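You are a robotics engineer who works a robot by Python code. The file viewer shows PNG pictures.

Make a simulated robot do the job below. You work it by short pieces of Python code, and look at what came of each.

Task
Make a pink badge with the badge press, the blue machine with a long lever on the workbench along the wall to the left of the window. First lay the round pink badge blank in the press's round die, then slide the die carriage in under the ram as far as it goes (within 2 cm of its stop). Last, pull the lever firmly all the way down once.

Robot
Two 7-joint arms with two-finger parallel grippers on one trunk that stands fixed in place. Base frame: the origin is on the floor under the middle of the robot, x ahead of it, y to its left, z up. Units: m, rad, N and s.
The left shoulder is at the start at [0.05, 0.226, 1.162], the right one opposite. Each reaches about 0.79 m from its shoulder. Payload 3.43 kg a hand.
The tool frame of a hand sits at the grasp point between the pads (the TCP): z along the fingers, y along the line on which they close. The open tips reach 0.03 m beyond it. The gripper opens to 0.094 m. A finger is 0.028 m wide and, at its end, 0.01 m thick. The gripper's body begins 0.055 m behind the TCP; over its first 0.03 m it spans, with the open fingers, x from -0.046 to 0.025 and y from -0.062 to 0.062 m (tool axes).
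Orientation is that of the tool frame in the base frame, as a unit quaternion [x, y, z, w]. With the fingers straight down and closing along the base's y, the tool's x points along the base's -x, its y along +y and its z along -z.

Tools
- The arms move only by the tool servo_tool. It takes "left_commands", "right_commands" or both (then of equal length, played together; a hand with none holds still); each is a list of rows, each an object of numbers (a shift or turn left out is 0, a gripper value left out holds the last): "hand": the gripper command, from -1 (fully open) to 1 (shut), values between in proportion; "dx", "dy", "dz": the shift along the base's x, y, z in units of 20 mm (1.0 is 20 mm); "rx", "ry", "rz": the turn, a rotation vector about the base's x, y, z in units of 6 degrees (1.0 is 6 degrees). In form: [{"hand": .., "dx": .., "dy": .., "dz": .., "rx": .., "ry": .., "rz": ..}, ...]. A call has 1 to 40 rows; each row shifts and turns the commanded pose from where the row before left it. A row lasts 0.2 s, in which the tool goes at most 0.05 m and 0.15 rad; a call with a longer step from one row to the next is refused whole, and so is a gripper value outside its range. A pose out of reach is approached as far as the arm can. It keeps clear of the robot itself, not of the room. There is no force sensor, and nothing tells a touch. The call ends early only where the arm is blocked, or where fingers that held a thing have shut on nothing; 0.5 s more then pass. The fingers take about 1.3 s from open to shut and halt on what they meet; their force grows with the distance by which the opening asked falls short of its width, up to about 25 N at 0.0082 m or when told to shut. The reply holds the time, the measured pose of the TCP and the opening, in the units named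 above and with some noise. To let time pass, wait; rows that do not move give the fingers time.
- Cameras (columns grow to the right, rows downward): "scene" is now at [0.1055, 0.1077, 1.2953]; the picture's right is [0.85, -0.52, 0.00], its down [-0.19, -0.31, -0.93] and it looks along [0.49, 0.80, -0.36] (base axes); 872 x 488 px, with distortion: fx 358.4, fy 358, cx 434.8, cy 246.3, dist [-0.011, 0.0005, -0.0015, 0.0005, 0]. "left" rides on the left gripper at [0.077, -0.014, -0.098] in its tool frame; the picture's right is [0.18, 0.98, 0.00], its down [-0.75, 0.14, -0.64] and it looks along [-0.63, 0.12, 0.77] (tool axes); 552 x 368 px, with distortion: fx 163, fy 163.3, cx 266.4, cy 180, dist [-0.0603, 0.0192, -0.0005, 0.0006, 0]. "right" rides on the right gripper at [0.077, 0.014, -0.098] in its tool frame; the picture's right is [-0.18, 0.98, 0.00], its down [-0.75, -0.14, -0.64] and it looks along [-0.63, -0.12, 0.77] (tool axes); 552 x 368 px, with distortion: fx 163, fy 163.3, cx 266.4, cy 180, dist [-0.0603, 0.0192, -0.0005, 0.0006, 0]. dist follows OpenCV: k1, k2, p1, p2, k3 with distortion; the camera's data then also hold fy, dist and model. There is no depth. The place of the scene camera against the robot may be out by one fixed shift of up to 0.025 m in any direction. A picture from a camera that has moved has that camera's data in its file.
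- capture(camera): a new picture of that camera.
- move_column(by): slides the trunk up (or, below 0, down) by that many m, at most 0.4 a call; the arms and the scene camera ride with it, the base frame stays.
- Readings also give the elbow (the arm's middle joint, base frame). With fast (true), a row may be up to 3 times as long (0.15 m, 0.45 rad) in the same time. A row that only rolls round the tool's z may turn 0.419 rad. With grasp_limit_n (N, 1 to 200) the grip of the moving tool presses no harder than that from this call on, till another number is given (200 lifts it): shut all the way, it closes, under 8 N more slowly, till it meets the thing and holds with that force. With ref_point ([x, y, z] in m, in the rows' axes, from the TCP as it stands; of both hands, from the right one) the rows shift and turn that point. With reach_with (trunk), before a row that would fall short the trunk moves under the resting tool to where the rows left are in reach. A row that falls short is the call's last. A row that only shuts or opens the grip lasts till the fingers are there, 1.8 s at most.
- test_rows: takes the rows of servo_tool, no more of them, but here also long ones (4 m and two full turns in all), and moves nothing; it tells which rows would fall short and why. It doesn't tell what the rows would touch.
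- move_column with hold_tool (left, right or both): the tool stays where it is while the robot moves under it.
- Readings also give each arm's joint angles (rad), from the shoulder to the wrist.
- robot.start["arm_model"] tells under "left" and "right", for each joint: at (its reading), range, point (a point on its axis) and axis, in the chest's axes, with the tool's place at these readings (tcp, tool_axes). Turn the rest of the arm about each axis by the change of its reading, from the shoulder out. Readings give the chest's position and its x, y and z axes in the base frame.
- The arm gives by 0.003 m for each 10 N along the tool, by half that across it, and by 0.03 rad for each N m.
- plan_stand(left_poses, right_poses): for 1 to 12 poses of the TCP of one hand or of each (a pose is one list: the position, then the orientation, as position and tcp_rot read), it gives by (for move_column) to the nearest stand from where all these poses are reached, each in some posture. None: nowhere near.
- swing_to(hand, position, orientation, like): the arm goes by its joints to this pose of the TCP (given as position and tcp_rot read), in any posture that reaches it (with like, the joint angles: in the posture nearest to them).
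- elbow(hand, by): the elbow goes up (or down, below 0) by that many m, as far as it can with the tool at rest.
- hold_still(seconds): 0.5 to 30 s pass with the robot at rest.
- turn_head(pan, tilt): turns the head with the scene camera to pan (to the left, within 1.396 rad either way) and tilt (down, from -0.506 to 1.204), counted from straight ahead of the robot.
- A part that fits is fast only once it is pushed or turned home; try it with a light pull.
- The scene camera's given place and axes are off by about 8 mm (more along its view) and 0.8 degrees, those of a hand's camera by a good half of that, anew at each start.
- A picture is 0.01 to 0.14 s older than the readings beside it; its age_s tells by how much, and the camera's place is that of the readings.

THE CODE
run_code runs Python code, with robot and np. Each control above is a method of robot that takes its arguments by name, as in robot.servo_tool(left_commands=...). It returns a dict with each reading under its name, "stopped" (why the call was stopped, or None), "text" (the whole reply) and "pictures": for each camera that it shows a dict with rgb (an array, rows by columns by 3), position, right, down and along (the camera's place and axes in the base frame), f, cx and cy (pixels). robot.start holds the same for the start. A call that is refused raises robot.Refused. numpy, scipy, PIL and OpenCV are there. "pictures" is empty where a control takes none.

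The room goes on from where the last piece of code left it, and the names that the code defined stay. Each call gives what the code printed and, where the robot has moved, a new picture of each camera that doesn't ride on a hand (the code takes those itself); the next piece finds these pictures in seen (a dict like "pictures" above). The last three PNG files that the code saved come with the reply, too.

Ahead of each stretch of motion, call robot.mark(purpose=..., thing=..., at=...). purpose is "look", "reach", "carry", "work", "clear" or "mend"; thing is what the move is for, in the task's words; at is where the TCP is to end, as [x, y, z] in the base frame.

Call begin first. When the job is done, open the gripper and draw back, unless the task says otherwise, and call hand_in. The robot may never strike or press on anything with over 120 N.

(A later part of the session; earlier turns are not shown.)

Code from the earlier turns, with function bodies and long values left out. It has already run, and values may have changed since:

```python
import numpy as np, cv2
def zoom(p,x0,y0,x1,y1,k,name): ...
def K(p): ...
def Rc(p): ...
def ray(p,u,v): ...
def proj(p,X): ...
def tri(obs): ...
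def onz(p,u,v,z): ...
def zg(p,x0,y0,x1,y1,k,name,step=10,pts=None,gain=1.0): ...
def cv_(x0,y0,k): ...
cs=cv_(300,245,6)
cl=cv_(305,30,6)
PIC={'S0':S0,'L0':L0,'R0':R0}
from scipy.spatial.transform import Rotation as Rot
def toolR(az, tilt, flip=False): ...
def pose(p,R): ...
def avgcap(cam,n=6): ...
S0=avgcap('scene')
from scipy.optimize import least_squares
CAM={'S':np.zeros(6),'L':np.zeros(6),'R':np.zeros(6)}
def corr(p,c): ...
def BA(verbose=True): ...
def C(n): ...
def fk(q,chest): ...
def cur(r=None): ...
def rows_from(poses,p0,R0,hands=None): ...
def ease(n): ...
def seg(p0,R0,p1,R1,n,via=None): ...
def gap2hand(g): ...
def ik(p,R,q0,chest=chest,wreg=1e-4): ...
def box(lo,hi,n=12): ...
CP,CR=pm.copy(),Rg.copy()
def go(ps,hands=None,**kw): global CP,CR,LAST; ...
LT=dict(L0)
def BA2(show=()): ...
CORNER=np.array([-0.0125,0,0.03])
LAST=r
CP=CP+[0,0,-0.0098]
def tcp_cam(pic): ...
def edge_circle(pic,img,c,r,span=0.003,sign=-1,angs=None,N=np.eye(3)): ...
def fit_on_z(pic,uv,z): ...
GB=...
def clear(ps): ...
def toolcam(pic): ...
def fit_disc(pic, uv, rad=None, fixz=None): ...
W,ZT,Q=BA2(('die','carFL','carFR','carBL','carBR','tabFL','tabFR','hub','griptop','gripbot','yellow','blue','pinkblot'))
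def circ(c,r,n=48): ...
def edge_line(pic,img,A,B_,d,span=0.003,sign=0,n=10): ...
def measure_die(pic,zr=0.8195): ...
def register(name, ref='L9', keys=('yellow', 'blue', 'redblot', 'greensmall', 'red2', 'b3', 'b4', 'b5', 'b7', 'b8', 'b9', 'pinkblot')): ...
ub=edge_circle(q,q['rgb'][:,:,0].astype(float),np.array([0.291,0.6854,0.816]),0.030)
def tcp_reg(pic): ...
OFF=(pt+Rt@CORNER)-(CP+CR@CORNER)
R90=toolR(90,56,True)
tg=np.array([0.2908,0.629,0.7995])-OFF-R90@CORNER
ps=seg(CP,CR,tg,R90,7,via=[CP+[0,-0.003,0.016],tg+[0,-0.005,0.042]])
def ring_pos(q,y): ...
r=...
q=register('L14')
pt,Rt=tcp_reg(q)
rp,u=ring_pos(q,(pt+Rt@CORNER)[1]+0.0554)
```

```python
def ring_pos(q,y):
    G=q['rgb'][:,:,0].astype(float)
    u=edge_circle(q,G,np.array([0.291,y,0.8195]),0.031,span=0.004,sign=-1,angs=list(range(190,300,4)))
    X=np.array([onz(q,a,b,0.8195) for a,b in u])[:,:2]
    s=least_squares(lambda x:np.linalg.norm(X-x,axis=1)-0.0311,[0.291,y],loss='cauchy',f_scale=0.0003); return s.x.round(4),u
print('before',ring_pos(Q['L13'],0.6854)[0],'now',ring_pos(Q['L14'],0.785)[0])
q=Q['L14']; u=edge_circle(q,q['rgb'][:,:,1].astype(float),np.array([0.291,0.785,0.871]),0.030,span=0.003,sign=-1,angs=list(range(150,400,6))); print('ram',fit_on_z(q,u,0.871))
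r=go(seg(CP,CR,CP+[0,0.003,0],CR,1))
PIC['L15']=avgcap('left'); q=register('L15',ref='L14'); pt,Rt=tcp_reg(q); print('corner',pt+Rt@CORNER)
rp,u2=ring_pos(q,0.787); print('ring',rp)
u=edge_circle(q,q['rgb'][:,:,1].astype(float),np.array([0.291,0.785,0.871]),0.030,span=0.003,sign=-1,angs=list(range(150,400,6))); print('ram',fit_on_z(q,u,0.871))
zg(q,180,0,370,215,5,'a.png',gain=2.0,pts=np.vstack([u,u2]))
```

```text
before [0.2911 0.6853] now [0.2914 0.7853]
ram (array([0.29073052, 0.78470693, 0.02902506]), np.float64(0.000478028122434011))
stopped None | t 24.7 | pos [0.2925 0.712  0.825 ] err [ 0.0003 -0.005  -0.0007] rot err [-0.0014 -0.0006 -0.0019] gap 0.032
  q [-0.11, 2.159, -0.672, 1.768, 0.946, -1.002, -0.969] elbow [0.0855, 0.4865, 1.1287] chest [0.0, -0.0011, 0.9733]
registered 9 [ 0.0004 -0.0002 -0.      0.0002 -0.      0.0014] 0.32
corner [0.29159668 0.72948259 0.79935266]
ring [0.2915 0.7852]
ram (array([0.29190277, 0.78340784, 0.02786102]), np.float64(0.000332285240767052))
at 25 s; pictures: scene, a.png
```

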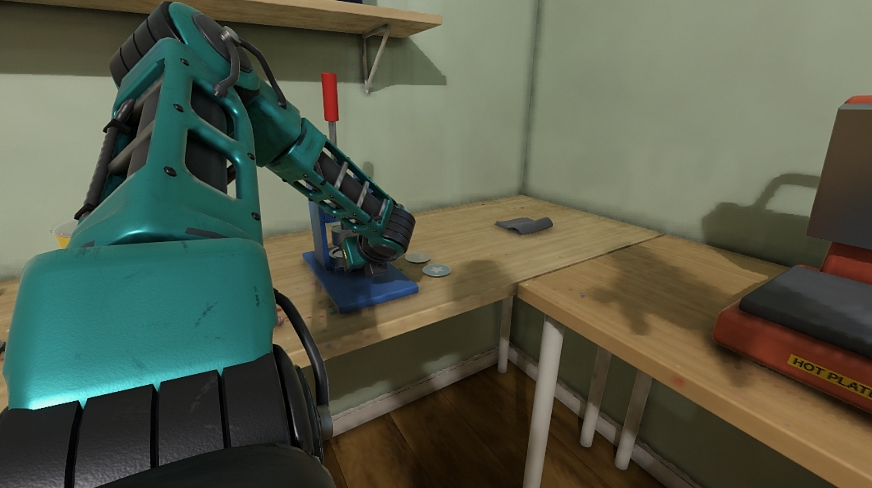

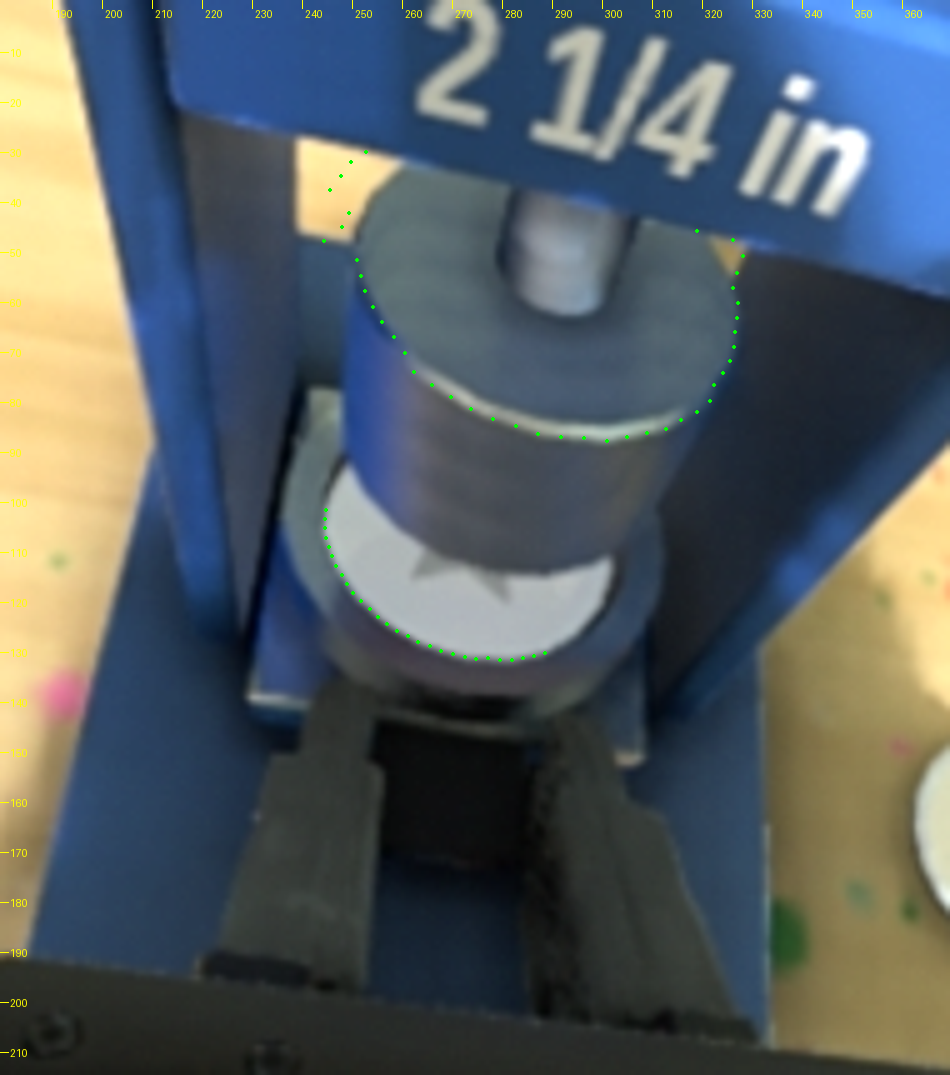

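```python
print('shelf corner',tri([(Q['S0'],431,111),(Q['S1'],442,27)]))
print('shelf bracket bottom',tri([(Q['S0'],372,160),(Q['S1'],367,96)]))
zg(S0,150,85,460,170,4,'a.png',gain=1.2,step=20)
zg(PIC['S2'],0,0,460,400,3,'b.png',gain=1.3,step=20)
a=cv_(0,0,3)
for uv in ((316,75),(160,400),(0,400)): print('appliance',onz(Q['L9'],*a(*uv),0.781).round(3),onz(Q['L9'],*a(*uv),0.85).round(3))
for uv in ((455,320),(400,440),(370,585)): print('toys',onz(Q['L9'],*a(*uv),0.79).round(3))
HUB=np.array([0.2915,0.819,0.954]); A0=np.degrees(np.arctan2(HUB[1]-W['griptop'][1],W['griptop'][2]-HUB[2])); print(A0,np.linalg.norm(W['griptop']-HUB),np.linalg.norm(W['gripbot']-HUB))
def lev(al,beta,gam,flip,rad=0.175):
    b=np.radians(beta); z=np.array([np.sin(b),0,-np.cos(b)]); y=np.array([0,-1.,0]) if flip else np.array([0,1.,0])
    R=Rot.from_euler('z',gam,degrees=True).as_matrix()@np.array([np.cross(y,z),y,z]).T
    Rx=Rot.from_euler('x',al,degrees=True).as_matrix()
    return HUB+Rx@np.array([0,0,rad]),Rx@R
import time;t0=time.time()
for flip in (True,False):
  for beta,gam in ((35,0),(50,0),(50,20)):
    for cz in (1.12,1.2):
        ch=np.array([0,0,cz]); q_=np.array(LAST['left_joint angles']); p1,R1=lev(6,beta,gam,flip)
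        for p,R in seg(CP+[0,-0.05,cz-0.972],CR,p1,R1,6): q_,e=ik(p,R,q_,chest=ch,wreg=1e-3)
        print(flip,beta,gam,cz)
        for al in (6,30,55,80,105):
            q_,e=ik(*lev(al,beta,gam,flip),q_,chest=ch,wreg=1e-3); pts=fk(q_,ch)[2]
            if al in (6,55,105): print('   ',al,q_.round(2),round(e,4),pts[3].round(2),pts[5].round(3))
print(time.time()-t0)
```

```text
shelf corner (array([0.56933873, 0.87678291, 1.28130614]), [array([5.3, 0.8]), array([-5.7, -0.9])])
shelf bracket bottom (array([0.49889207, 1.13853342, 1.14244439]), [array([-0.4,  0. ]), array([ 0.5, -0. ])])
appliance [0.027 0.904 0.781] [0.108 0.807 0.85 ]
appliance [0.029 0.711 0.781] [0.11 0.68 0.85]
appliance [-0.013  0.702  0.781] [0.081 0.674 0.85 ]
toys [0.134 0.762 0.79 ]
toys [0.128 0.702 0.79 ]
toys [0.134 0.642 0.79 ]
6.339921281427705 0.20895588649751595 0.12747293945566882
True 35 0 1.12
    6 [-0.46  2.05 -1.02  0.31  0.54  1.45 -1.36] 0.0 [0.11 0.5  1.23] [0.183 0.784 1.283]
    55 [ 0.28  2.46 -1.09  2.03  0.1  -0.41 -1.89] 0.0 [-0.    0.43  1.34] [0.183 0.548 1.144]
    105 [ 0.11  1.67 -1.23  1.84 -0.62 -1.65 -2.19] 0.0 [0.06 0.53 1.13] [0.183 0.5   0.868]
True 35 0 1.2
    6 [-0.32  2.05 -0.98  0.64  0.39  1.17 -1.48] 0.0 [0.1  0.5  1.31] [0.183 0.784 1.283]
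    55 [ 0.29  2.24 -1.18  2.01 -0.08 -0.59 -1.83] 0.0 [0.01 0.48 1.37] [0.183 0.548 1.144]
    105 [ 0.17  1.42 -1.33  1.58 -0.69 -1.65 -2.14] 0.0 [0.07 0.52 1.14] [0.183 0.5   0.868]
True 50 0 1.12
    6 [-0.02  2.03 -0.95  0.57  0.32  1.25 -1.46] 0.0 [0.06 0.51 1.24] [0.146 0.788 1.25 ]
    55 [ 0.81  2.33 -1.34  1.97 -0.15 -0.23 -2.05] 0.0 [-0.09  0.46  1.26] [0.146 0.576 1.124]
    105 [ 0.79  1.76 -1.92  1.8  -0.94 -1.42 -2.1 ] 0.0 [0.02 0.53 1.14] [0.146 0.532 0.877]
True 50 0 1.2
    6 [ 0.23  1.93 -1.02  0.73  0.13  1.06 -1.52] 0.0 [0.04 0.52 1.29] [0.146 0.788 1.25 ]
    55 [ 1.02  2.19 -1.62  1.94 -0.41 -0.34 -1.96] 0.0 [-0.09  0.49  1.28] [0.146 0.576 1.124]
    105 [ 0.78  1.49 -2.1   1.55 -0.86 -1.58 -1.97] 0.0 [0.07 0.53 1.16] [0.146 0.532 0.877]
True 50 20 1.12
    6 [ 0.05  2.27 -1.14  1.05  0.49  0.76 -1.35] 0.0 [0.05 0.47 1.3 ] [0.155 0.738 1.244]
    55 [ 0.85  2.27 -1.42  2.07 -0.38 -0.64 -1.66] 0.0 [-0.08  0.47  1.24] [0.155 0.547 1.084]
    105 [ 0.64  1.59 -1.86  1.6  -0.98 -1.73 -1.78] 0.0 [0.05 0.53 1.11] [0.155 0.545 0.829]
True 50 20 1.2
    6 [ 0.25  2.12 -1.15  1.14  0.31  0.58 -1.39] 0.0 [0.02 0.49 1.34] [0.155 0.738 1.244]
    55 [ 0.91  2.1  -1.66  2.   -0.6  -0.8  -1.53] 0.0 [-0.06  0.5   1.28] [0.155 0.547 1.084]
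    105 [ 0.58  1.31 -1.96  1.3  -0.85 -1.82 -1.65] 0.0 [0.1  0.51 1.12] [0.155 0.545 0.829]
False 35 0 1.12
    6 [-0.25  1.89  0.03  0.3   2.41 -1.47 -1.18] 0.0 [0.09 0.51 1.21] [0.183 0.784 1.283]
    55 [ 0.06  2.55 -1.11  2.02  2.84  0.43 -1.33] 0.0044 [0.04 0.41 1.36] [0.18  0.551 1.141]
    105 [ 0.77  1.67 -1.83  1.84  2.47  1.61 -2.24] 0.0 [0.04 0.53 1.12] [0.182 0.5   0.869]
False 35 0 1.2
    6 [ 0.52  1.74 -0.51  0.64  2.11 -1.3  -1.08] 0.0 [0.04 0.53 1.24] [0.183 0.784 1.283]
    55 [-0.13  2.37 -1.08  2.01  2.81  0.66 -1.29] 0.0 [0.09 0.45 1.4 ] [0.182 0.548 1.144]
    105 [-0.15  1.4  -0.96  1.58  2.39  1.61 -2.19] 0.0 [0.05 0.52 1.13] [0.182 0.5   0.869]
False 50 0 1.12
    6 [ 0.55  1.79 -0.39  0.57  2.26 -1.33 -1.15] 0.0 [0.04 0.52 1.18] [0.146 0.788 1.249]
    55 [ 0.56  2.38 -1.29  1.97  2.46  0.3  -1.38] 0.0 [-0.06  0.45  1.3 ] [0.146 0.576 1.124]
    105 [ 0.39  1.75 -1.59  1.8   2.25  1.48 -2.05] 0.0 [0.04 0.53 1.15] [0.146 0.532 0.877]
False 50 0 1.2
    6 [ 0.94  1.8  -1.07  0.73  2.51 -1.12 -1.26] 0.0 [0.01 0.53 1.24] [0.146 0.788 1.249]
    55 [ 0.76  2.19 -1.51  1.94  2.5   0.42 -1.6 ] 0.0 [-0.06  0.49  1.32] [0.146 0.576 1.124]
    105 [ 0.55  1.49 -1.86  1.55  2.26  1.56 -1.98] 0.0 [0.07 0.53 1.16] [0.146 0.532 0.877]
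False 50 20 1.12
    6 [ 0.88  1.99 -0.91  1.05  2.21 -0.89 -0.66] 0.0 [-0.03  0.51  1.2 ] [0.155 0.738 1.244]
    55 [ 1.91  2.3  -1.81  2.07  0.27 -0.6   0.23] 0.0 [-0.13  0.46  1.05] [0.155 0.547 1.084]
    105 [ 2.47  2.55 -2.55  1.61 -2.07 -0.7   1.32] 0.004 [-0.09  0.41  0.92] [0.153 0.548 0.832]
False 50 20 1.2
    6 [ 1.    1.98 -1.23  1.14  2.34 -0.68 -0.76] 0.0 [-0.03  0.51  1.26] [0.155 0.738 1.244]
    55 [ 0.52  2.1  -1.46  2.    2.52  0.91 -1.32] 0.0 [-0.02  0.5   1.32] [0.155 0.547 1.084]
    105 [ 0.34  1.33 -1.66  1.3   2.2   1.78 -1.69] 0.0 [0.08 0.52 1.11] [0.155 0.545 0.829]
6.241042137145996
at 25 s; pictures: a.png, b.png
```

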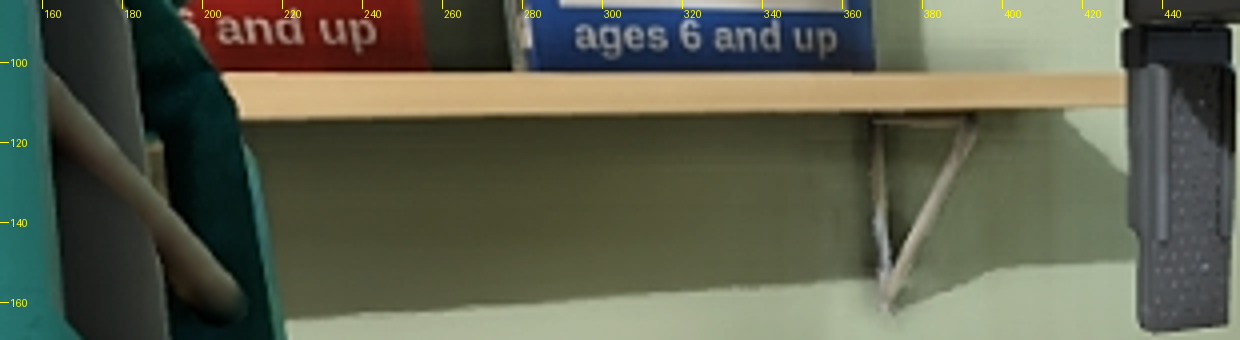

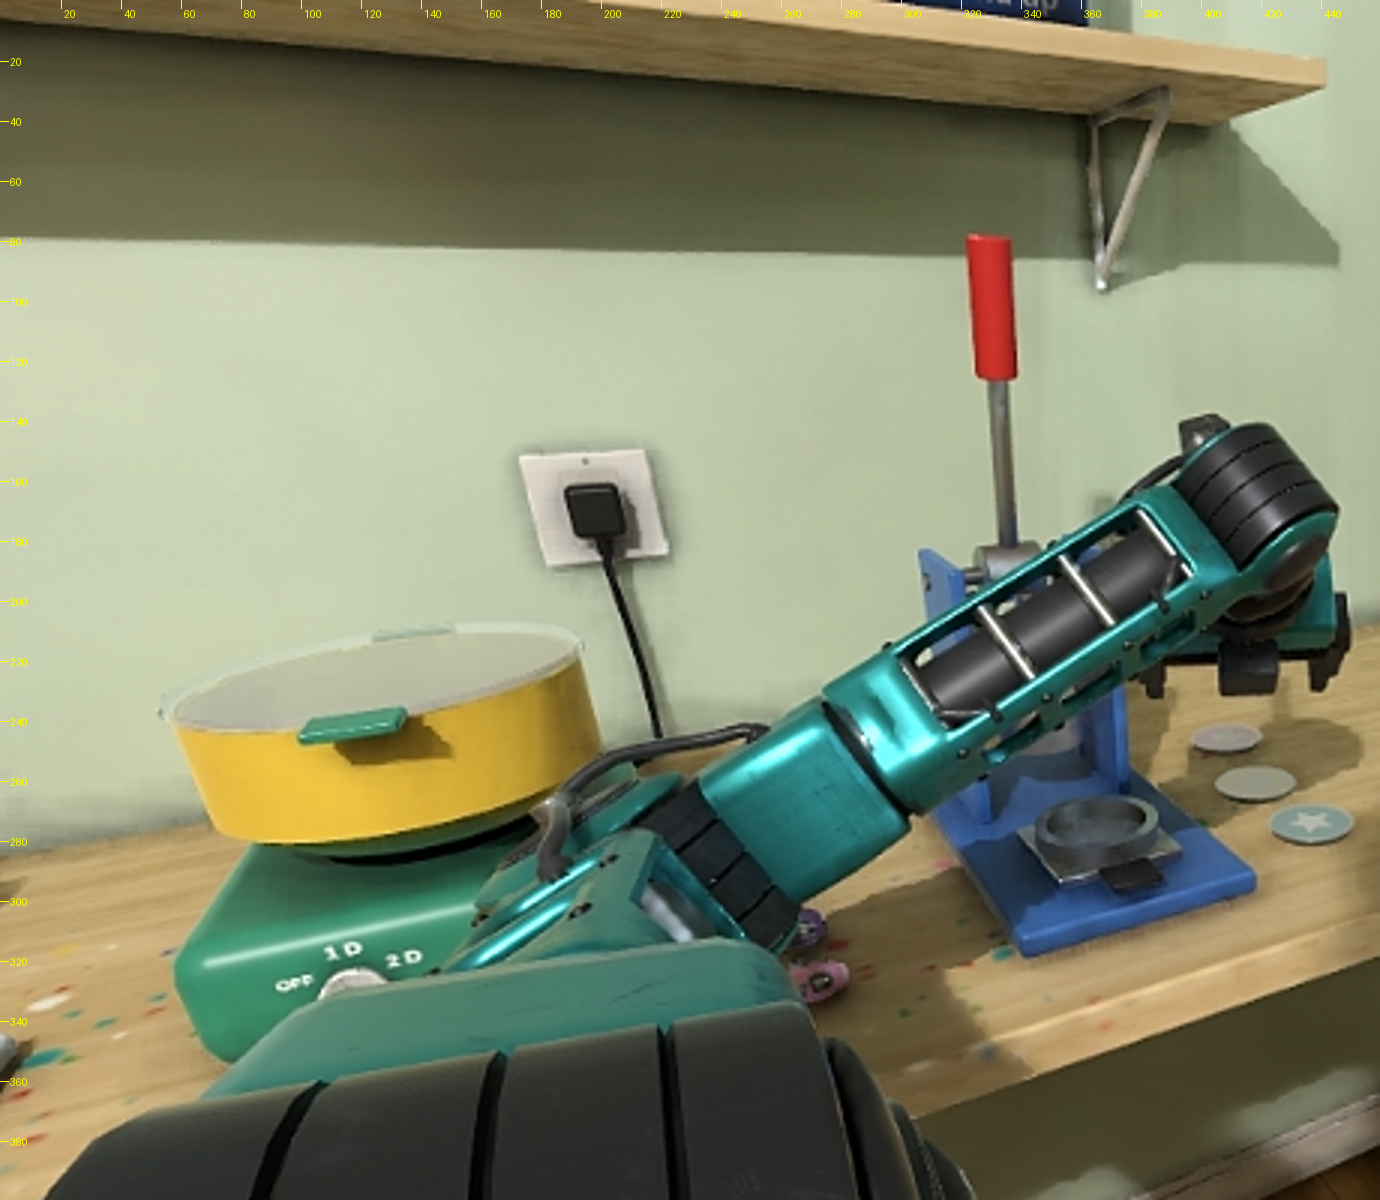

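```python
for beta,gam in ((15,30),(25,25),(25,35),(20,40),(30,35)):
    for cz in (1.17,):
        ch=np.array([0,0,cz]); q_=np.array(LAST['left_joint angles']); p1,R1=lev(6.3,beta,gam,False)
        print(beta,gam,cz,np.degrees(Rot.from_matrix(R1@CR.T).as_rotvec()).round(0))
        for i,(p,R) in enumerate(seg(CP+[0,-0.05,cz-0.972],CR,p1,R1,6)):
            q_,e=ik(p,R,q_,chest=ch,wreg=1e-3)
            if i in (1,3): print('    way',q_.round(2))
        for al in (6,28,50,72,96):
            q_,e=ik(*lev(al,beta,gam,False),q_,chest=ch,wreg=1e-3); pts=fk(q_,ch)[2]; p,R=lev(al,beta,gam,False)
            print('   ',al,q_.round(2),round(e,4),pts[3].round(2),pts[5].round(3),'lowest',(p+GB@R.T)[:,2].min().round(3))
```

```text
15 30 1.17 [-38. -78.  97.]
    way [ 0.03  2.11 -0.57  1.62  1.33 -1.17 -0.81]
    way [ 0.09  1.94 -0.35  1.06  1.7  -1.34 -0.6 ]
    6 [-0.21  1.9  -0.03  0.58  2.   -1.38 -0.42] 0.0 [0.09 0.51 1.26] [0.249 0.757 1.308] lowest 1.091
    28 [ 0.26  2.25 -0.81  1.53  1.73 -0.75  0.25] 0.0 [0.02 0.47 1.35] [0.249 0.629 1.259] lowest 1.06
    50 [ 0.42  2.15 -0.92  1.98  0.73 -1.02  1.04] 0.0 [-0.    0.49  1.31] [0.249 0.529 1.166] lowest 1.013
    72 [ 0.28  1.87 -1.    2.07  0.13 -1.52  1.33] 0.0 [0.04 0.52 1.24] [0.249 0.47  1.041] lowest 0.938
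    96 [ 0.22  1.45 -1.14  1.73 -0.39 -1.87  1.31] 0.0 [0.07 0.53 1.12] [0.249 0.465 0.892] lowest 0.827
25 25 1.17 [-47. -83.  87.]
    way [ 0.1   2.13 -0.63  1.65  1.34 -1.09 -0.84]
    way [ 0.33  1.97 -0.58  1.16  1.75 -1.19 -0.67]
    6 [ 0.35  1.86 -0.43  0.82  1.92 -1.23 -0.44] 0.0 [0.04 0.52 1.25] [0.219 0.749 1.296] lowest 1.091
    28 [ 0.6   2.18 -0.96  1.62  1.49 -0.7   0.21] 0.0 [-0.03  0.48  1.31] [0.219 0.626 1.245] lowest 1.06
    50 [ 0.83  2.11 -1.22  2.03  0.48 -0.96  0.9 ] 0.0 [-0.05  0.5   1.27] [0.219 0.531 1.151] lowest 1.014
    72 [ 0.7   1.88 -1.44  2.09 -0.14 -1.42  1.24] 0.0 [0.   0.52 1.23] [0.219 0.478 1.029] lowest 0.935
    96 [ 0.55  1.5  -1.59  1.74 -0.5  -1.82  1.33] 0.0 [0.07 0.53 1.13] [0.219 0.477 0.884] lowest 0.832
25 35 1.17 [-41. -90.  94.]
    way [ 0.09  2.12 -0.62  1.65  1.31 -1.11 -0.77]
    way [ 0.32  1.98 -0.58  1.19  1.7  -1.18 -0.49]
    6 [ 0.4   1.89 -0.5   0.91  1.86 -1.18 -0.19] 0.0 [0.03 0.52 1.26] [0.226 0.737 1.294] lowest 1.091
    28 [ 0.63  2.16 -0.95  1.66  1.32 -0.77  0.5 ] 0.0 [-0.03  0.49  1.3 ] [0.226 0.615 1.239] lowest 1.062
    50 [ 0.77  2.09 -1.2   2.04  0.41 -1.05  1.14] 0.0 [-0.04  0.5   1.27] [0.226 0.523 1.142] lowest 1.008
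    72 [ 0.63  1.83 -1.39  2.07 -0.16 -1.52  1.43] 0.0 [0.02 0.52 1.22] [0.226 0.475 1.017] lowest 0.919
    96 [ 0.49  1.45 -1.53  1.68 -0.52 -1.88  1.49] 0.0 [0.08 0.53 1.12] [0.226 0.479 0.872] lowest 0.812
20 40 1.17 [-36. -89. 101.]
    way [ 0.05  2.11 -0.59  1.64  1.3  -1.16 -0.74]
    way [ 0.2   1.96 -0.46  1.14  1.66 -1.27 -0.42]
    6 [ 0.17  1.87 -0.28  0.81  1.82 -1.28 -0.12] 0.0 [0.05 0.52 1.26] [0.242 0.74  1.301] lowest 1.091
    28 [ 0.48  2.17 -0.86  1.62  1.4  -0.83  0.57] 0.0 [-0.01  0.48  1.32] [0.242 0.616 1.246] lowest 1.062
    50 [ 0.59  2.09 -1.04  2.02  0.54 -1.1   1.23] 0.0 [-0.02  0.5   1.29] [0.242 0.521 1.149] lowest 1.011
    72 [ 0.44  1.82 -1.17  2.06 -0.03 -1.58  1.5 ] 0.0 [0.03 0.52 1.22] [0.242 0.47  1.023] lowest 0.918
    96 [ 0.35  1.43 -1.31  1.68 -0.47 -1.9   1.52] 0.0 [0.08 0.52 1.11] [0.242 0.472 0.875] lowest 0.807
30 35 1.17 [-44. -95.  91.]
    way [ 0.12  2.13 -0.65  1.67  1.31 -1.07 -0.76]
    way [ 0.4   2.01 -0.68  1.25  1.72 -1.09 -0.48]
    6 [ 0.54  1.94 -0.69  1.01  1.91 -1.05 -0.17] 0.0 [0.01 0.51 1.26] [0.214 0.729 1.286] lowest 1.092
    28 [ 0.77  2.15 -1.04  1.71  1.18 -0.73  0.55] 0.0 [-0.05  0.49  1.29] [0.214 0.611 1.228] lowest 1.063
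    50 [ 0.93  2.08 -1.34  2.06  0.27 -1.02  1.15] 0.0 [-0.05  0.5   1.25] [0.214 0.524 1.13 ] lowest 0.999
    72 [ 0.78  1.84 -1.57  2.06 -0.3  -1.49  1.44] 0.0 [0.01 0.52 1.21] [0.214 0.479 1.007] lowest 0.914
    96 [ 0.62  1.46 -1.71  1.65 -0.58 -1.88  1.53] 0.0 [0.08 0.53 1.12] [0.214 0.487 0.864] lowest 0.809
at 25 s; pictures: none, as the robot has not moved
```

```python
back=CP+np.array([-0.015,-0.05,0.045])
robot.mark(purpose='clear',thing='die carriage',at=[float(v) for v in back])
rel=CP+[0,-0.003,0]
ps=[(CP+[0,-0.0025,0],CR),(rel,CR),(rel,CR)]+seg(rel,CR,back,CR,5,via=[rel+[0,-0.025,0.018]])
r=go(ps,[gap2hand(0.052)]*len(ps))
PIC['L16']=avgcap('left'); q=register('L16'); rp,u=ring_pos(q,0.785); print('ring',rp)
zg(q,180,0,370,215,5,'a.png',gain=2.0,pts=u)
BETA,GAM=25,22
pL,RL=lev(A0,BETA,GAM,False)
if abs(rp[1]-0.7853)<0.003:
    robot.mark(purpose='reach',thing='lever',at=[float(v) for v in pL])
    r=robot.move_column(by=0.18); LAST=r; CP=CP+[0,0,0.18]; print(r['text']); print(cur(r)[0]-CP)
    PIC['L17']=avgcap('left'); zoom(PIC['L17'],0,0,552,368,3,'l.png'); PIC['S17']=avgcap('scene')
```

```text
stopped None | t 26.7 | pos [0.2781 0.6672 0.8715] err [0.0009 0.0002 0.0008] rot err [-0.0014 -0.0006 -0.0019] gap 0.0517
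  q [0.019, 2.327, -0.705, 1.974, 1.033, -1.058, -0.958] elbow [0.0623, 0.456, 1.174] chest [-0.0008, -0.0006, 0.9727]
registered 8 [0.0006 0.0004 0.0005 0.0009 0.0003 0.0007] 0.44
ring [0.2915 0.7849]
time_s: 29.3
left_position: [0.2778, 0.6662, 1.0504]
left_tcp_rot: [0.625, 0.624, 0.332, -0.331]
left_finger_gap: 0.0517
left_joint angles: [0.01, 2.332, -0.705, 1.972, 1.037, -1.051, -0.953]
left_elbow: [0.066, 0.4553, 1.3508]
right_position: [0.3448, 0.0325, 1.2911]
right_tcp_rot: [0.0, 1.0, 0.001, 0.0]
right_finger_gap: 0.0942
right_joint angles: [2.248, 0.052, -1.318, 1.225, -0.97, 2.007, -1.74]
right_elbow: [0.2813, -0.2219, 1.3485]
trunk travel left (down, up): [-0.18, 0.087]
chest position: [-0.0009, 0.0012, 1.1519]
chest axes: [[1.0, 0.0, -0.0001], [0.0, 1.0, -0.0001], [0.0001, 0.0001, 1.0]]
head pan, tilt: [1.025, 0.368]
[ 0.00061203 -0.00079311 -0.00031953]
at 29 s; pictures: scene, a.png, l.png
```

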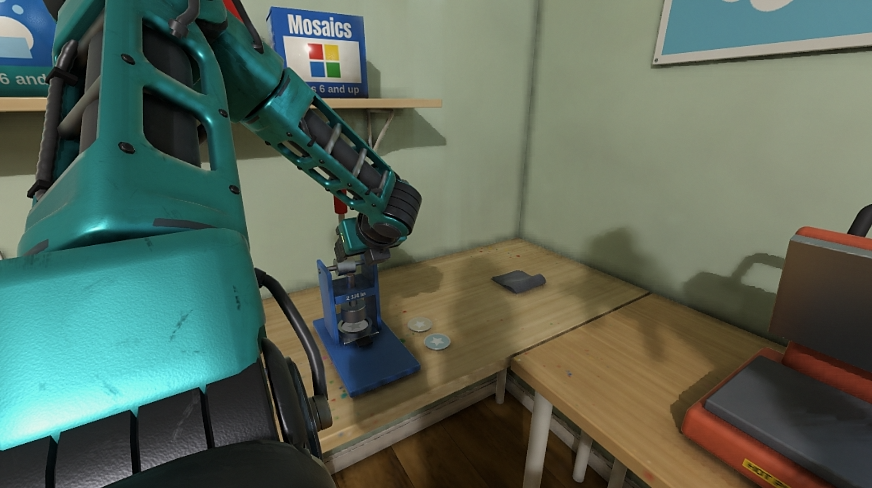

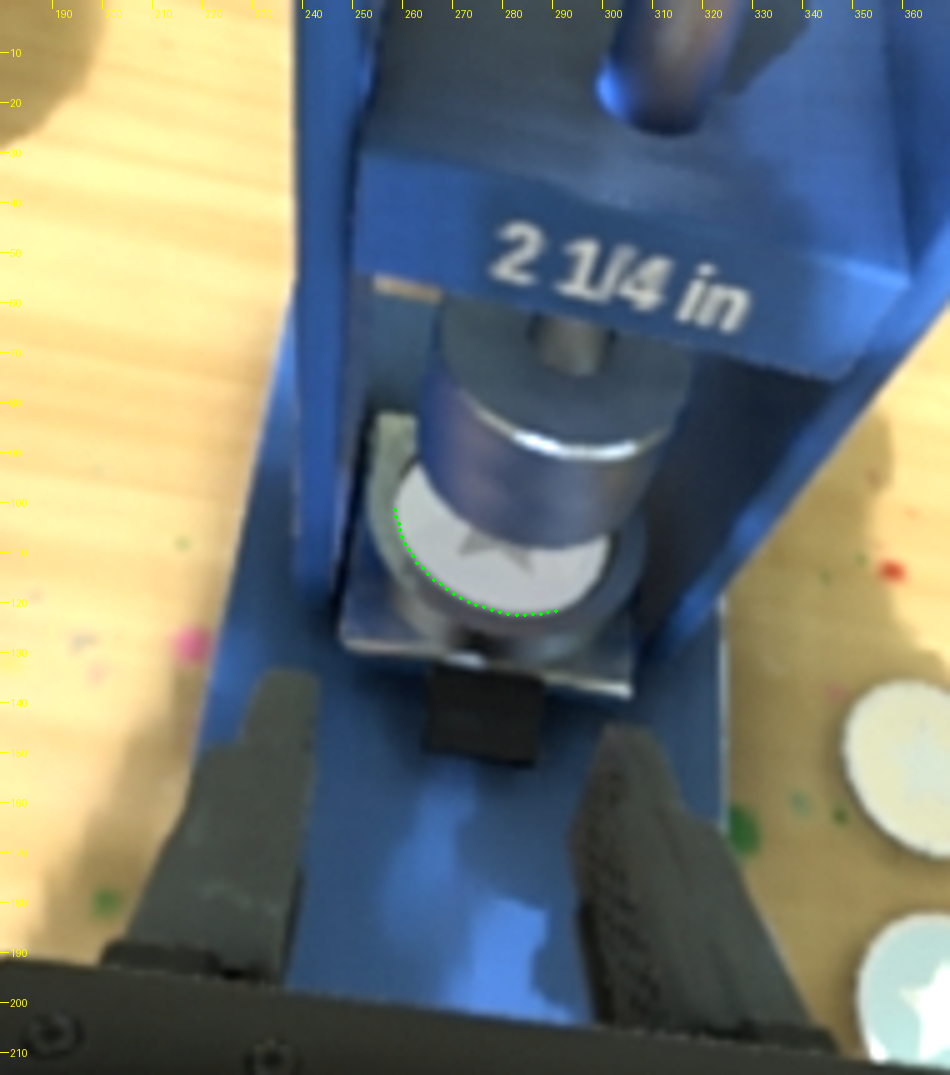

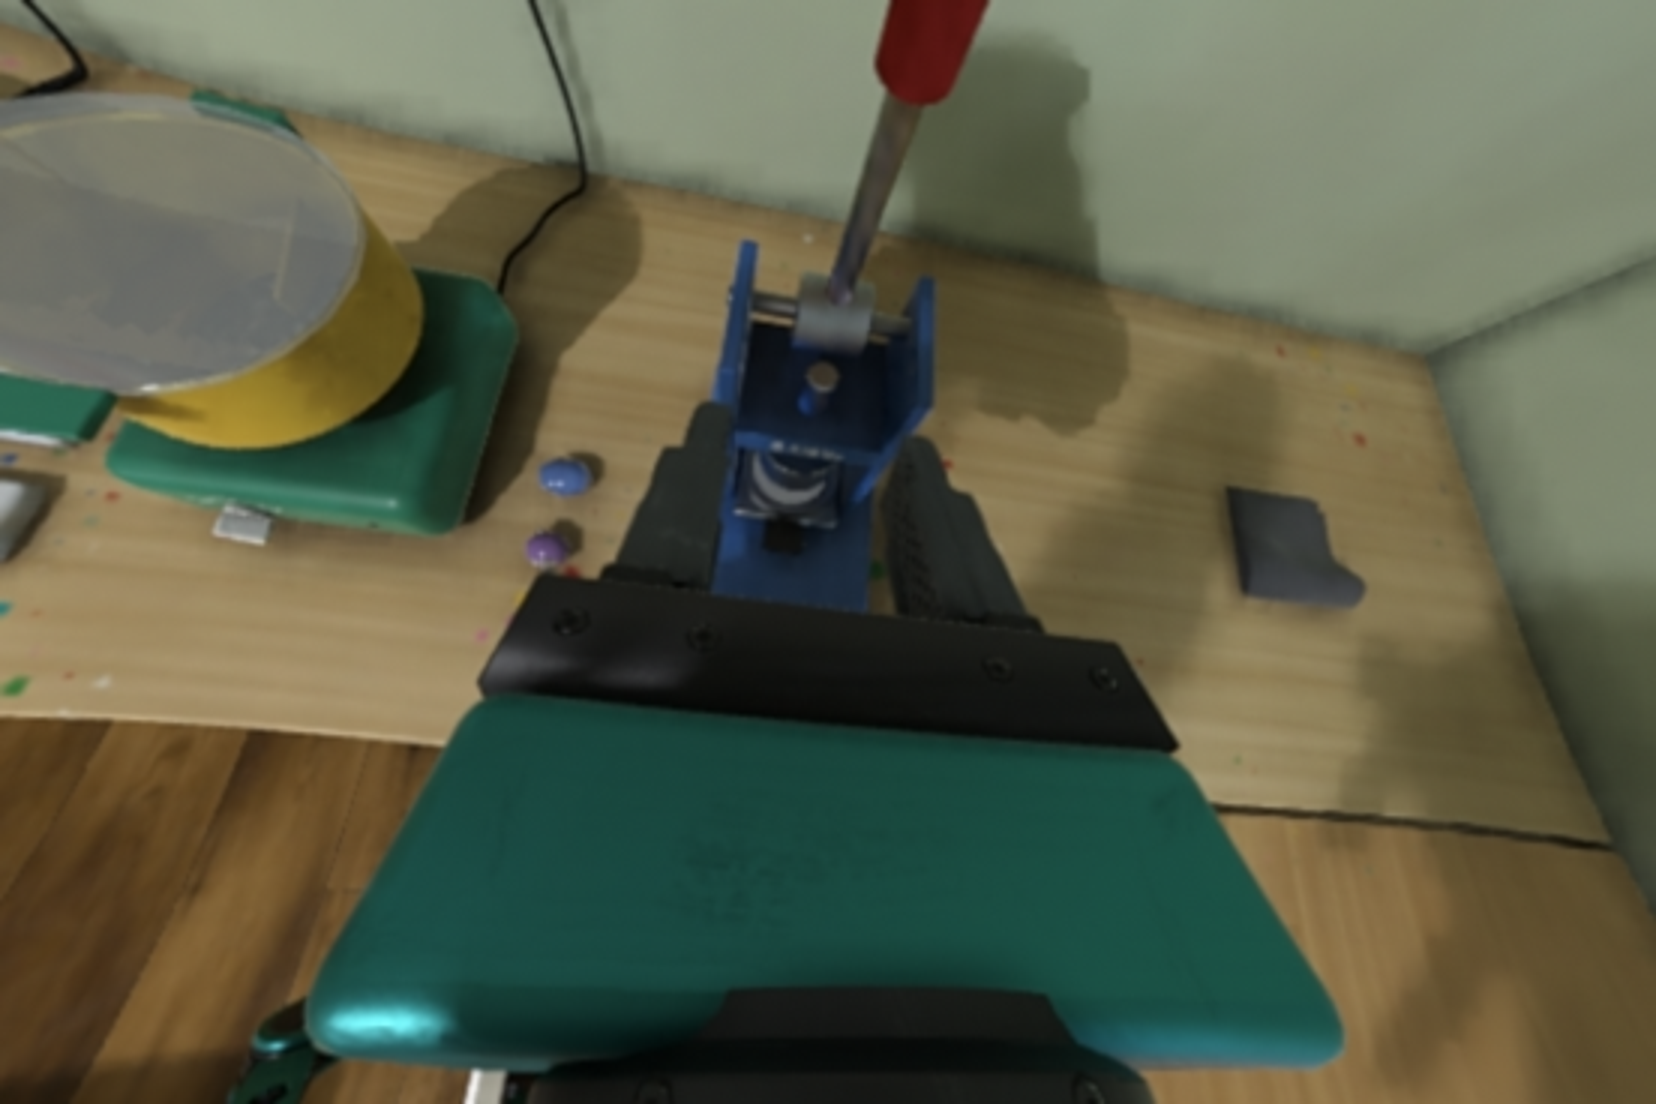

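```python
q=C('L17'); Q['L17']=q
zg(q,230,70,325,145,10,'a.png',gain=1.6,pts=proj(q,np.array([HUB+[x,0,0] for x in np.linspace(-0.056,0.056,15)])))
a=cv_(0,0,3)
print('hub',tri([(Q['S0'],*cs(273,148)),(Q['S1'],*cv_(295,170,7)(293,143)),(Q['L0'],*cl(756,485)),(q,*a(834,315))]))
print('shelf',tri([(C('S17'),442,107),(Q['S1'],442,28)]))
def gripper_pts(gap):
    h=gap/2
    return np.vstack([box([-0.025,-0.05,-0.115],[0.025,0.05,-0.055]),np.array([[x,y,-0.055] for x in (-.046,-.025,0,.025) for y in (-.015,0,.015)]),box([-0.014,h,-0.055],[0.014,h+0.015,0.03]),box([-0.014,-h-0.015,-0.055],[0.014,-h,0.03]),box([-0.046,-0.016,-0.115],[0,0.016,-0.055]),box([0.05,-0.035,-0.135],[0.105,0.01,-0.085]),box([-0.035,-0.035,-0.22],[0.035,0.035,-0.115])])
def lever_clear(p,R,gap,al=A0):
    X=p+gripper_pts(gap)@R.T-HUB; l=Rot.from_euler('x',al,degrees=True).apply([0,0,1]); s=X@l; rr=np.linalg.norm(X-s[:,None]*l,axis=1)
    return np.hypot(np.maximum(rr-0.013,0),np.maximum(s-0.209,0)).min()
RAD=0.178
pL,RL=lev(A0,BETA,GAM,False,RAD)
side=Rot.from_euler('x',A0,degrees=True).apply([np.cos(np.radians(GAM)),np.sin(np.radians(GAM)),0])
pre=pL-0.05*side+[0,0,0.005]
APP=seg(CP,CR,pre,RL,21,via=[[0.24,0.67,1.09],pre-0.045*side])
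IN=seg(pre,RL,pL,RL,4)
print([round(lever_clear(p,R,0.07),3) for p,R in APP+IN]); print('max y',max((p+gripper_pts(0.07)@R.T)[:,1].max() for p,R in APP+IN))
rows=rows_from(APP,CP,CR); print(max(np.linalg.norm([w['rx'],w['ry'],w['rz']]) for w in rows)*np.radians(6))
print(robot.test_rows(left_commands=rows_from(APP+IN+[lev(al,BETA,GAM,False,RAD) for al in np.linspace(13,104,14)],CP,CR))['text'])
```

```text
hub (array([0.29172705, 0.8206023 , 0.95334888]), [array([-0.2, -0.1]), array([0.1, 0.1]), array([ 0.6, -0.1]), array([0.3, 0.6])])
shelf (array([0.59416097, 0.89113629, 1.28195284]), [array([-0.2,  0. ]), array([ 0.2, -0. ])])
[np.float64(0.095), np.float64(0.092), np.float64(0.088), np.float64(0.081), np.float64(0.072), np.float64(0.063), np.float64(0.054), np.float64(0.046), np.float64(0.04), np.float64(0.035), np.float64(0.027), np.float64(0.023), np.float64(0.024), np.float64(0.027), np.float64(0.03), np.float64(0.031), np.float64(0.032), np.float64(0.032), np.float64(0.032), np.float64(0.031), np.float64(0.029), np.float64(0.025), np.float64(0.022), np.float64(0.022), np.float64(0.021)]
max y 0.8572132351011944
0.13999579020071054
every row is in reach
at 29 s; pictures: scene, a.png
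```

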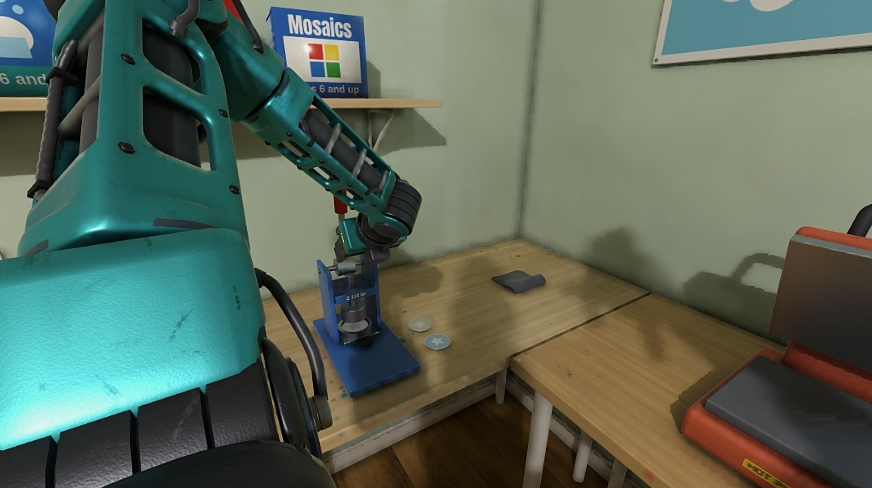

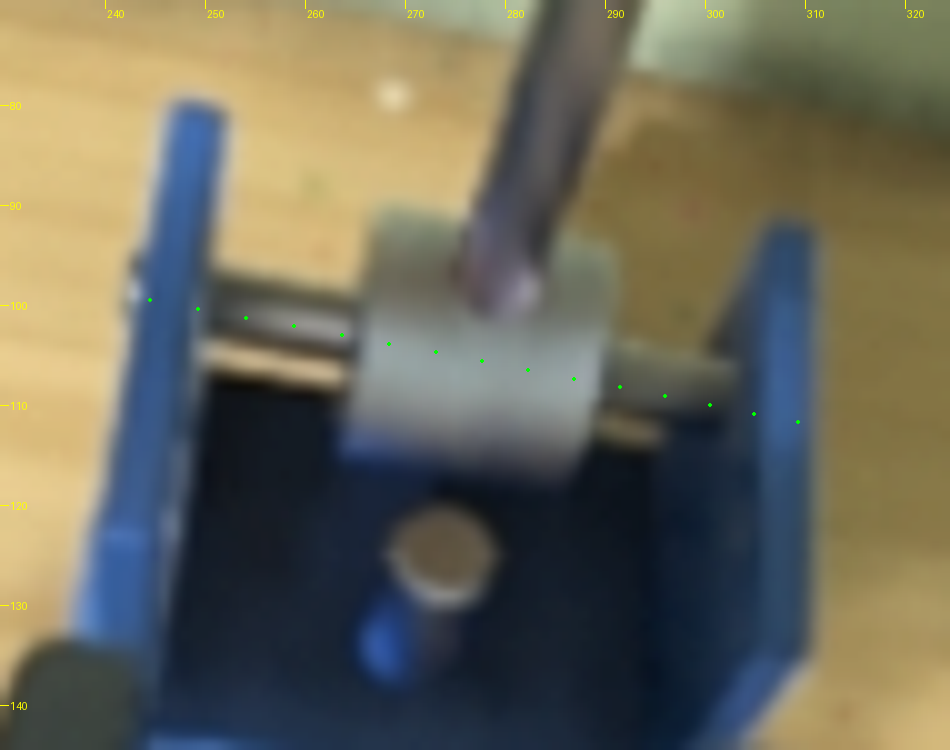

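```python
HUB=np.array([0.2915,0.8203,0.9537]); A0=np.degrees(np.arctan2(HUB[1]-0.7965,1.1617-HUB[2])); print(A0)
pL,RL=lev(A0,BETA,GAM,False,RAD)
pre=pL-0.05*side+[0,0,0.005]
APP=seg(CP,CR,pre,RL,21,via=[[0.235,0.67,1.09],pre-0.05*side]); IN=seg(pre,RL,pL,RL,5)
robot.mark(purpose='reach',thing='lever',at=[float(v) for v in pL])
r=go(APP+IN,[gap2hand(0.07)]*21+[gap2hand(0.06)]*5)
PIC['L18']=avgcap('left'); PIC['S18']=avgcap('scene'); print(tcp_cam(PIC['L18'])[0]-CP)
def lever_pts(al):
    Rx=Rot.from_euler('x',al,degrees=True).as_matrix()
    X=np.vstack([circ(np.array([0,0,0.209]),0.013,16),circ(np.array([0,0,0.128]),0.013,16),[[0,0,s] for s in np.linspace(0,0.12,7)],[[x,0,0] for x in np.linspace(-.055,.055,7)]]); return HUB+X@Rx.T
zg(C('L18'),150,20,400,230,5,'a.png',gain=1.6,pts=proj(C('L18'),lever_pts(A0)))
zg(C('S18'),250,100,450,410,3,'b.png',gain=1.5)
```

```text
6.527570460188559
stopped None | t 34.9 | pos [0.293  0.7991 1.1298] err [ 0.0015 -0.001  -0.0007] rot err [-0.0017  0.0009  0.0002] gap 0.0601
  q [0.187, 1.934, -0.401, 0.761, 2.11, -1.227, -0.546] elbow [0.051, 0.5118, 1.2547] chest [-0.0008, 0.0012, 1.152]
[ 0.00031141 -0.00039209  0.00122152]
at 35 s; pictures: scene, a.png, b.png
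```

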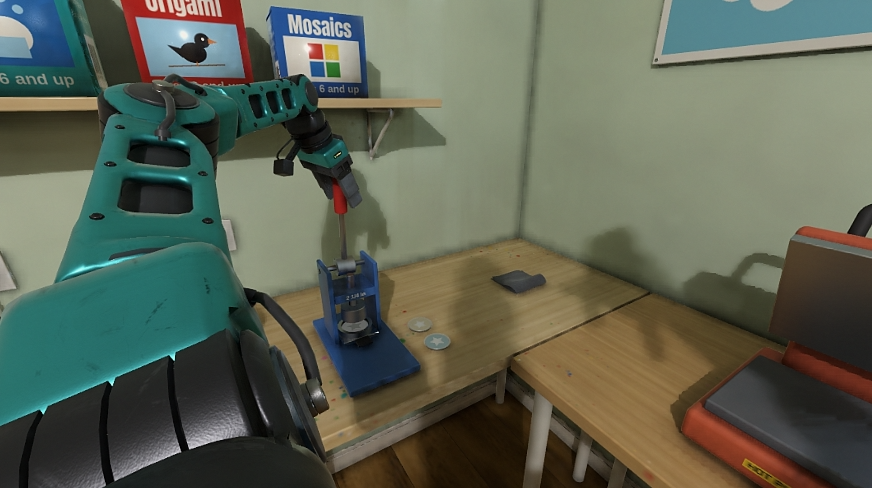

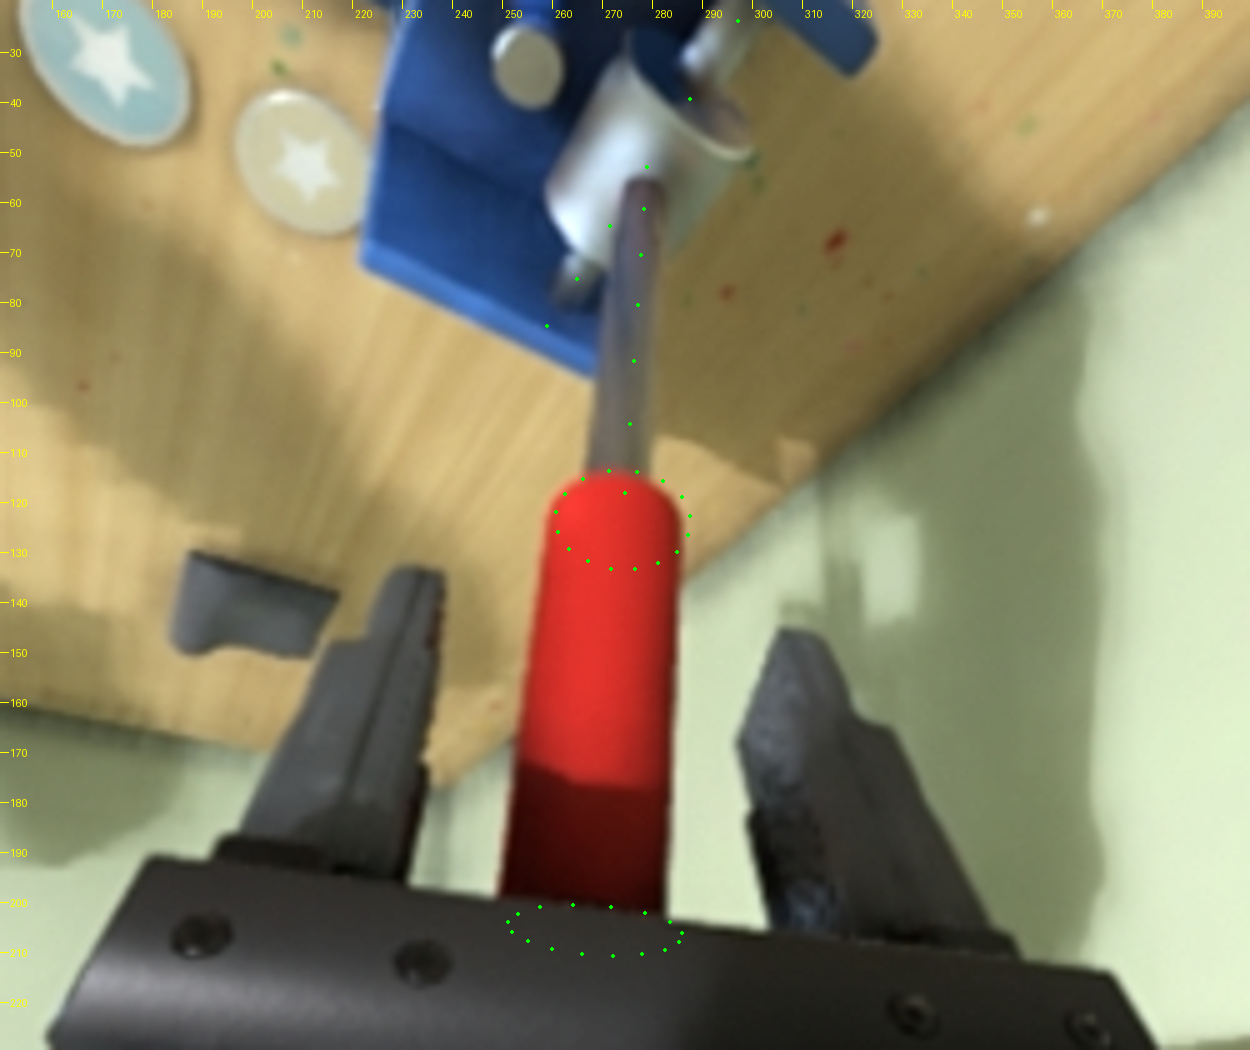

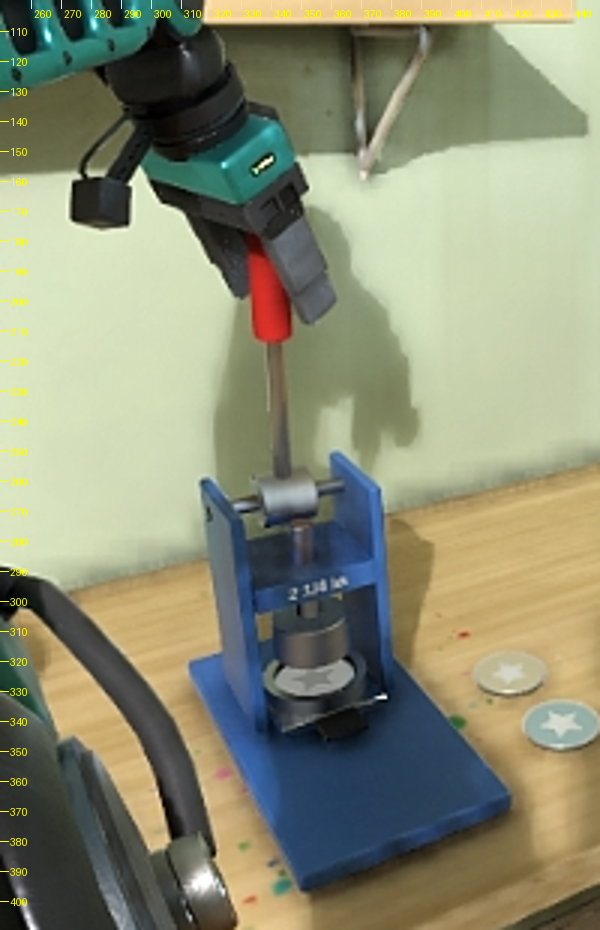

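```python
def state(r):
    p,R=cur(r); d=p-HUB; al=np.degrees(np.arctan2(-d[1],d[2])); print('  lever angle by TCP %.2f (cmd %.2f) radius %.4f x %.4f'%(al,AL,np.hypot(d[1],d[2]),d[0])); return al
def arc(a1,n,easing=True):
    global AL
    s=ease(n) if easing else np.arange(1,n+1)/n
    ps=[lev(AL+(a1-AL)*t,BETA,GAM,False,RAD) for t in s]; r=go(ps); AL=a1; return r,state(r)
robot.mark(purpose='work',thing='lever',at=[float(v) for v in lev(85,BETA,GAM,False,RAD)[0]])
AL=A0+0.5; p_=lev(AL,BETA,GAM,False,RAD)
r=go([p_,p_],[1.0,1.0],grasp_limit_n=200); state(r)
if 0.018<r['left_finger_gap']<0.034:
    r,al=arc(50,9)
PIC['L19']=avgcap('left'); PIC['S19']=avgcap('scene')
zg(C('L19'),100,0,400,230,4,'a.png',gain=1.6,pts=proj(C('L19'),lever_pts(AL)))
zg(C('S19'),280,180,440,400,5,'b.png',gain=1.5)
```

```text
stopped None | t 35.8 | pos [0.2929 0.7971 1.1317] err [ 0.0014 -0.0014  0.0013] rot err [ 0.0021 -0.0007  0.0005] gap 0.0302
  q [0.218, 1.943, -0.429, 0.794, 2.1, -1.211, -0.531] elbow [0.044, 0.5122, 1.2568] chest [-0.0008, 0.0009, 1.152]
  lever angle by TCP 7.43 (cmd 7.03) radius 0.1795 x 0.0014
stopped None | t 37.9 | pos [0.2917 0.6853 1.0747] err [0.0002 0.0014 0.0066] rot err [ 0.0031 -0.0072  0.0112] gap 0.0302
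  q [0.499, 2.248, -1.025, 2.021, 0.572, -0.82, 1.007] elbow [-0.0239, 0.4705, 1.3134] chest [-0.001, 0.0008, 1.1523]
  lever angle by TCP 48.13 (cmd 50.00) radius 0.1813 x 0.0002
at 38 s; pictures: scene, a.png, b.png
```

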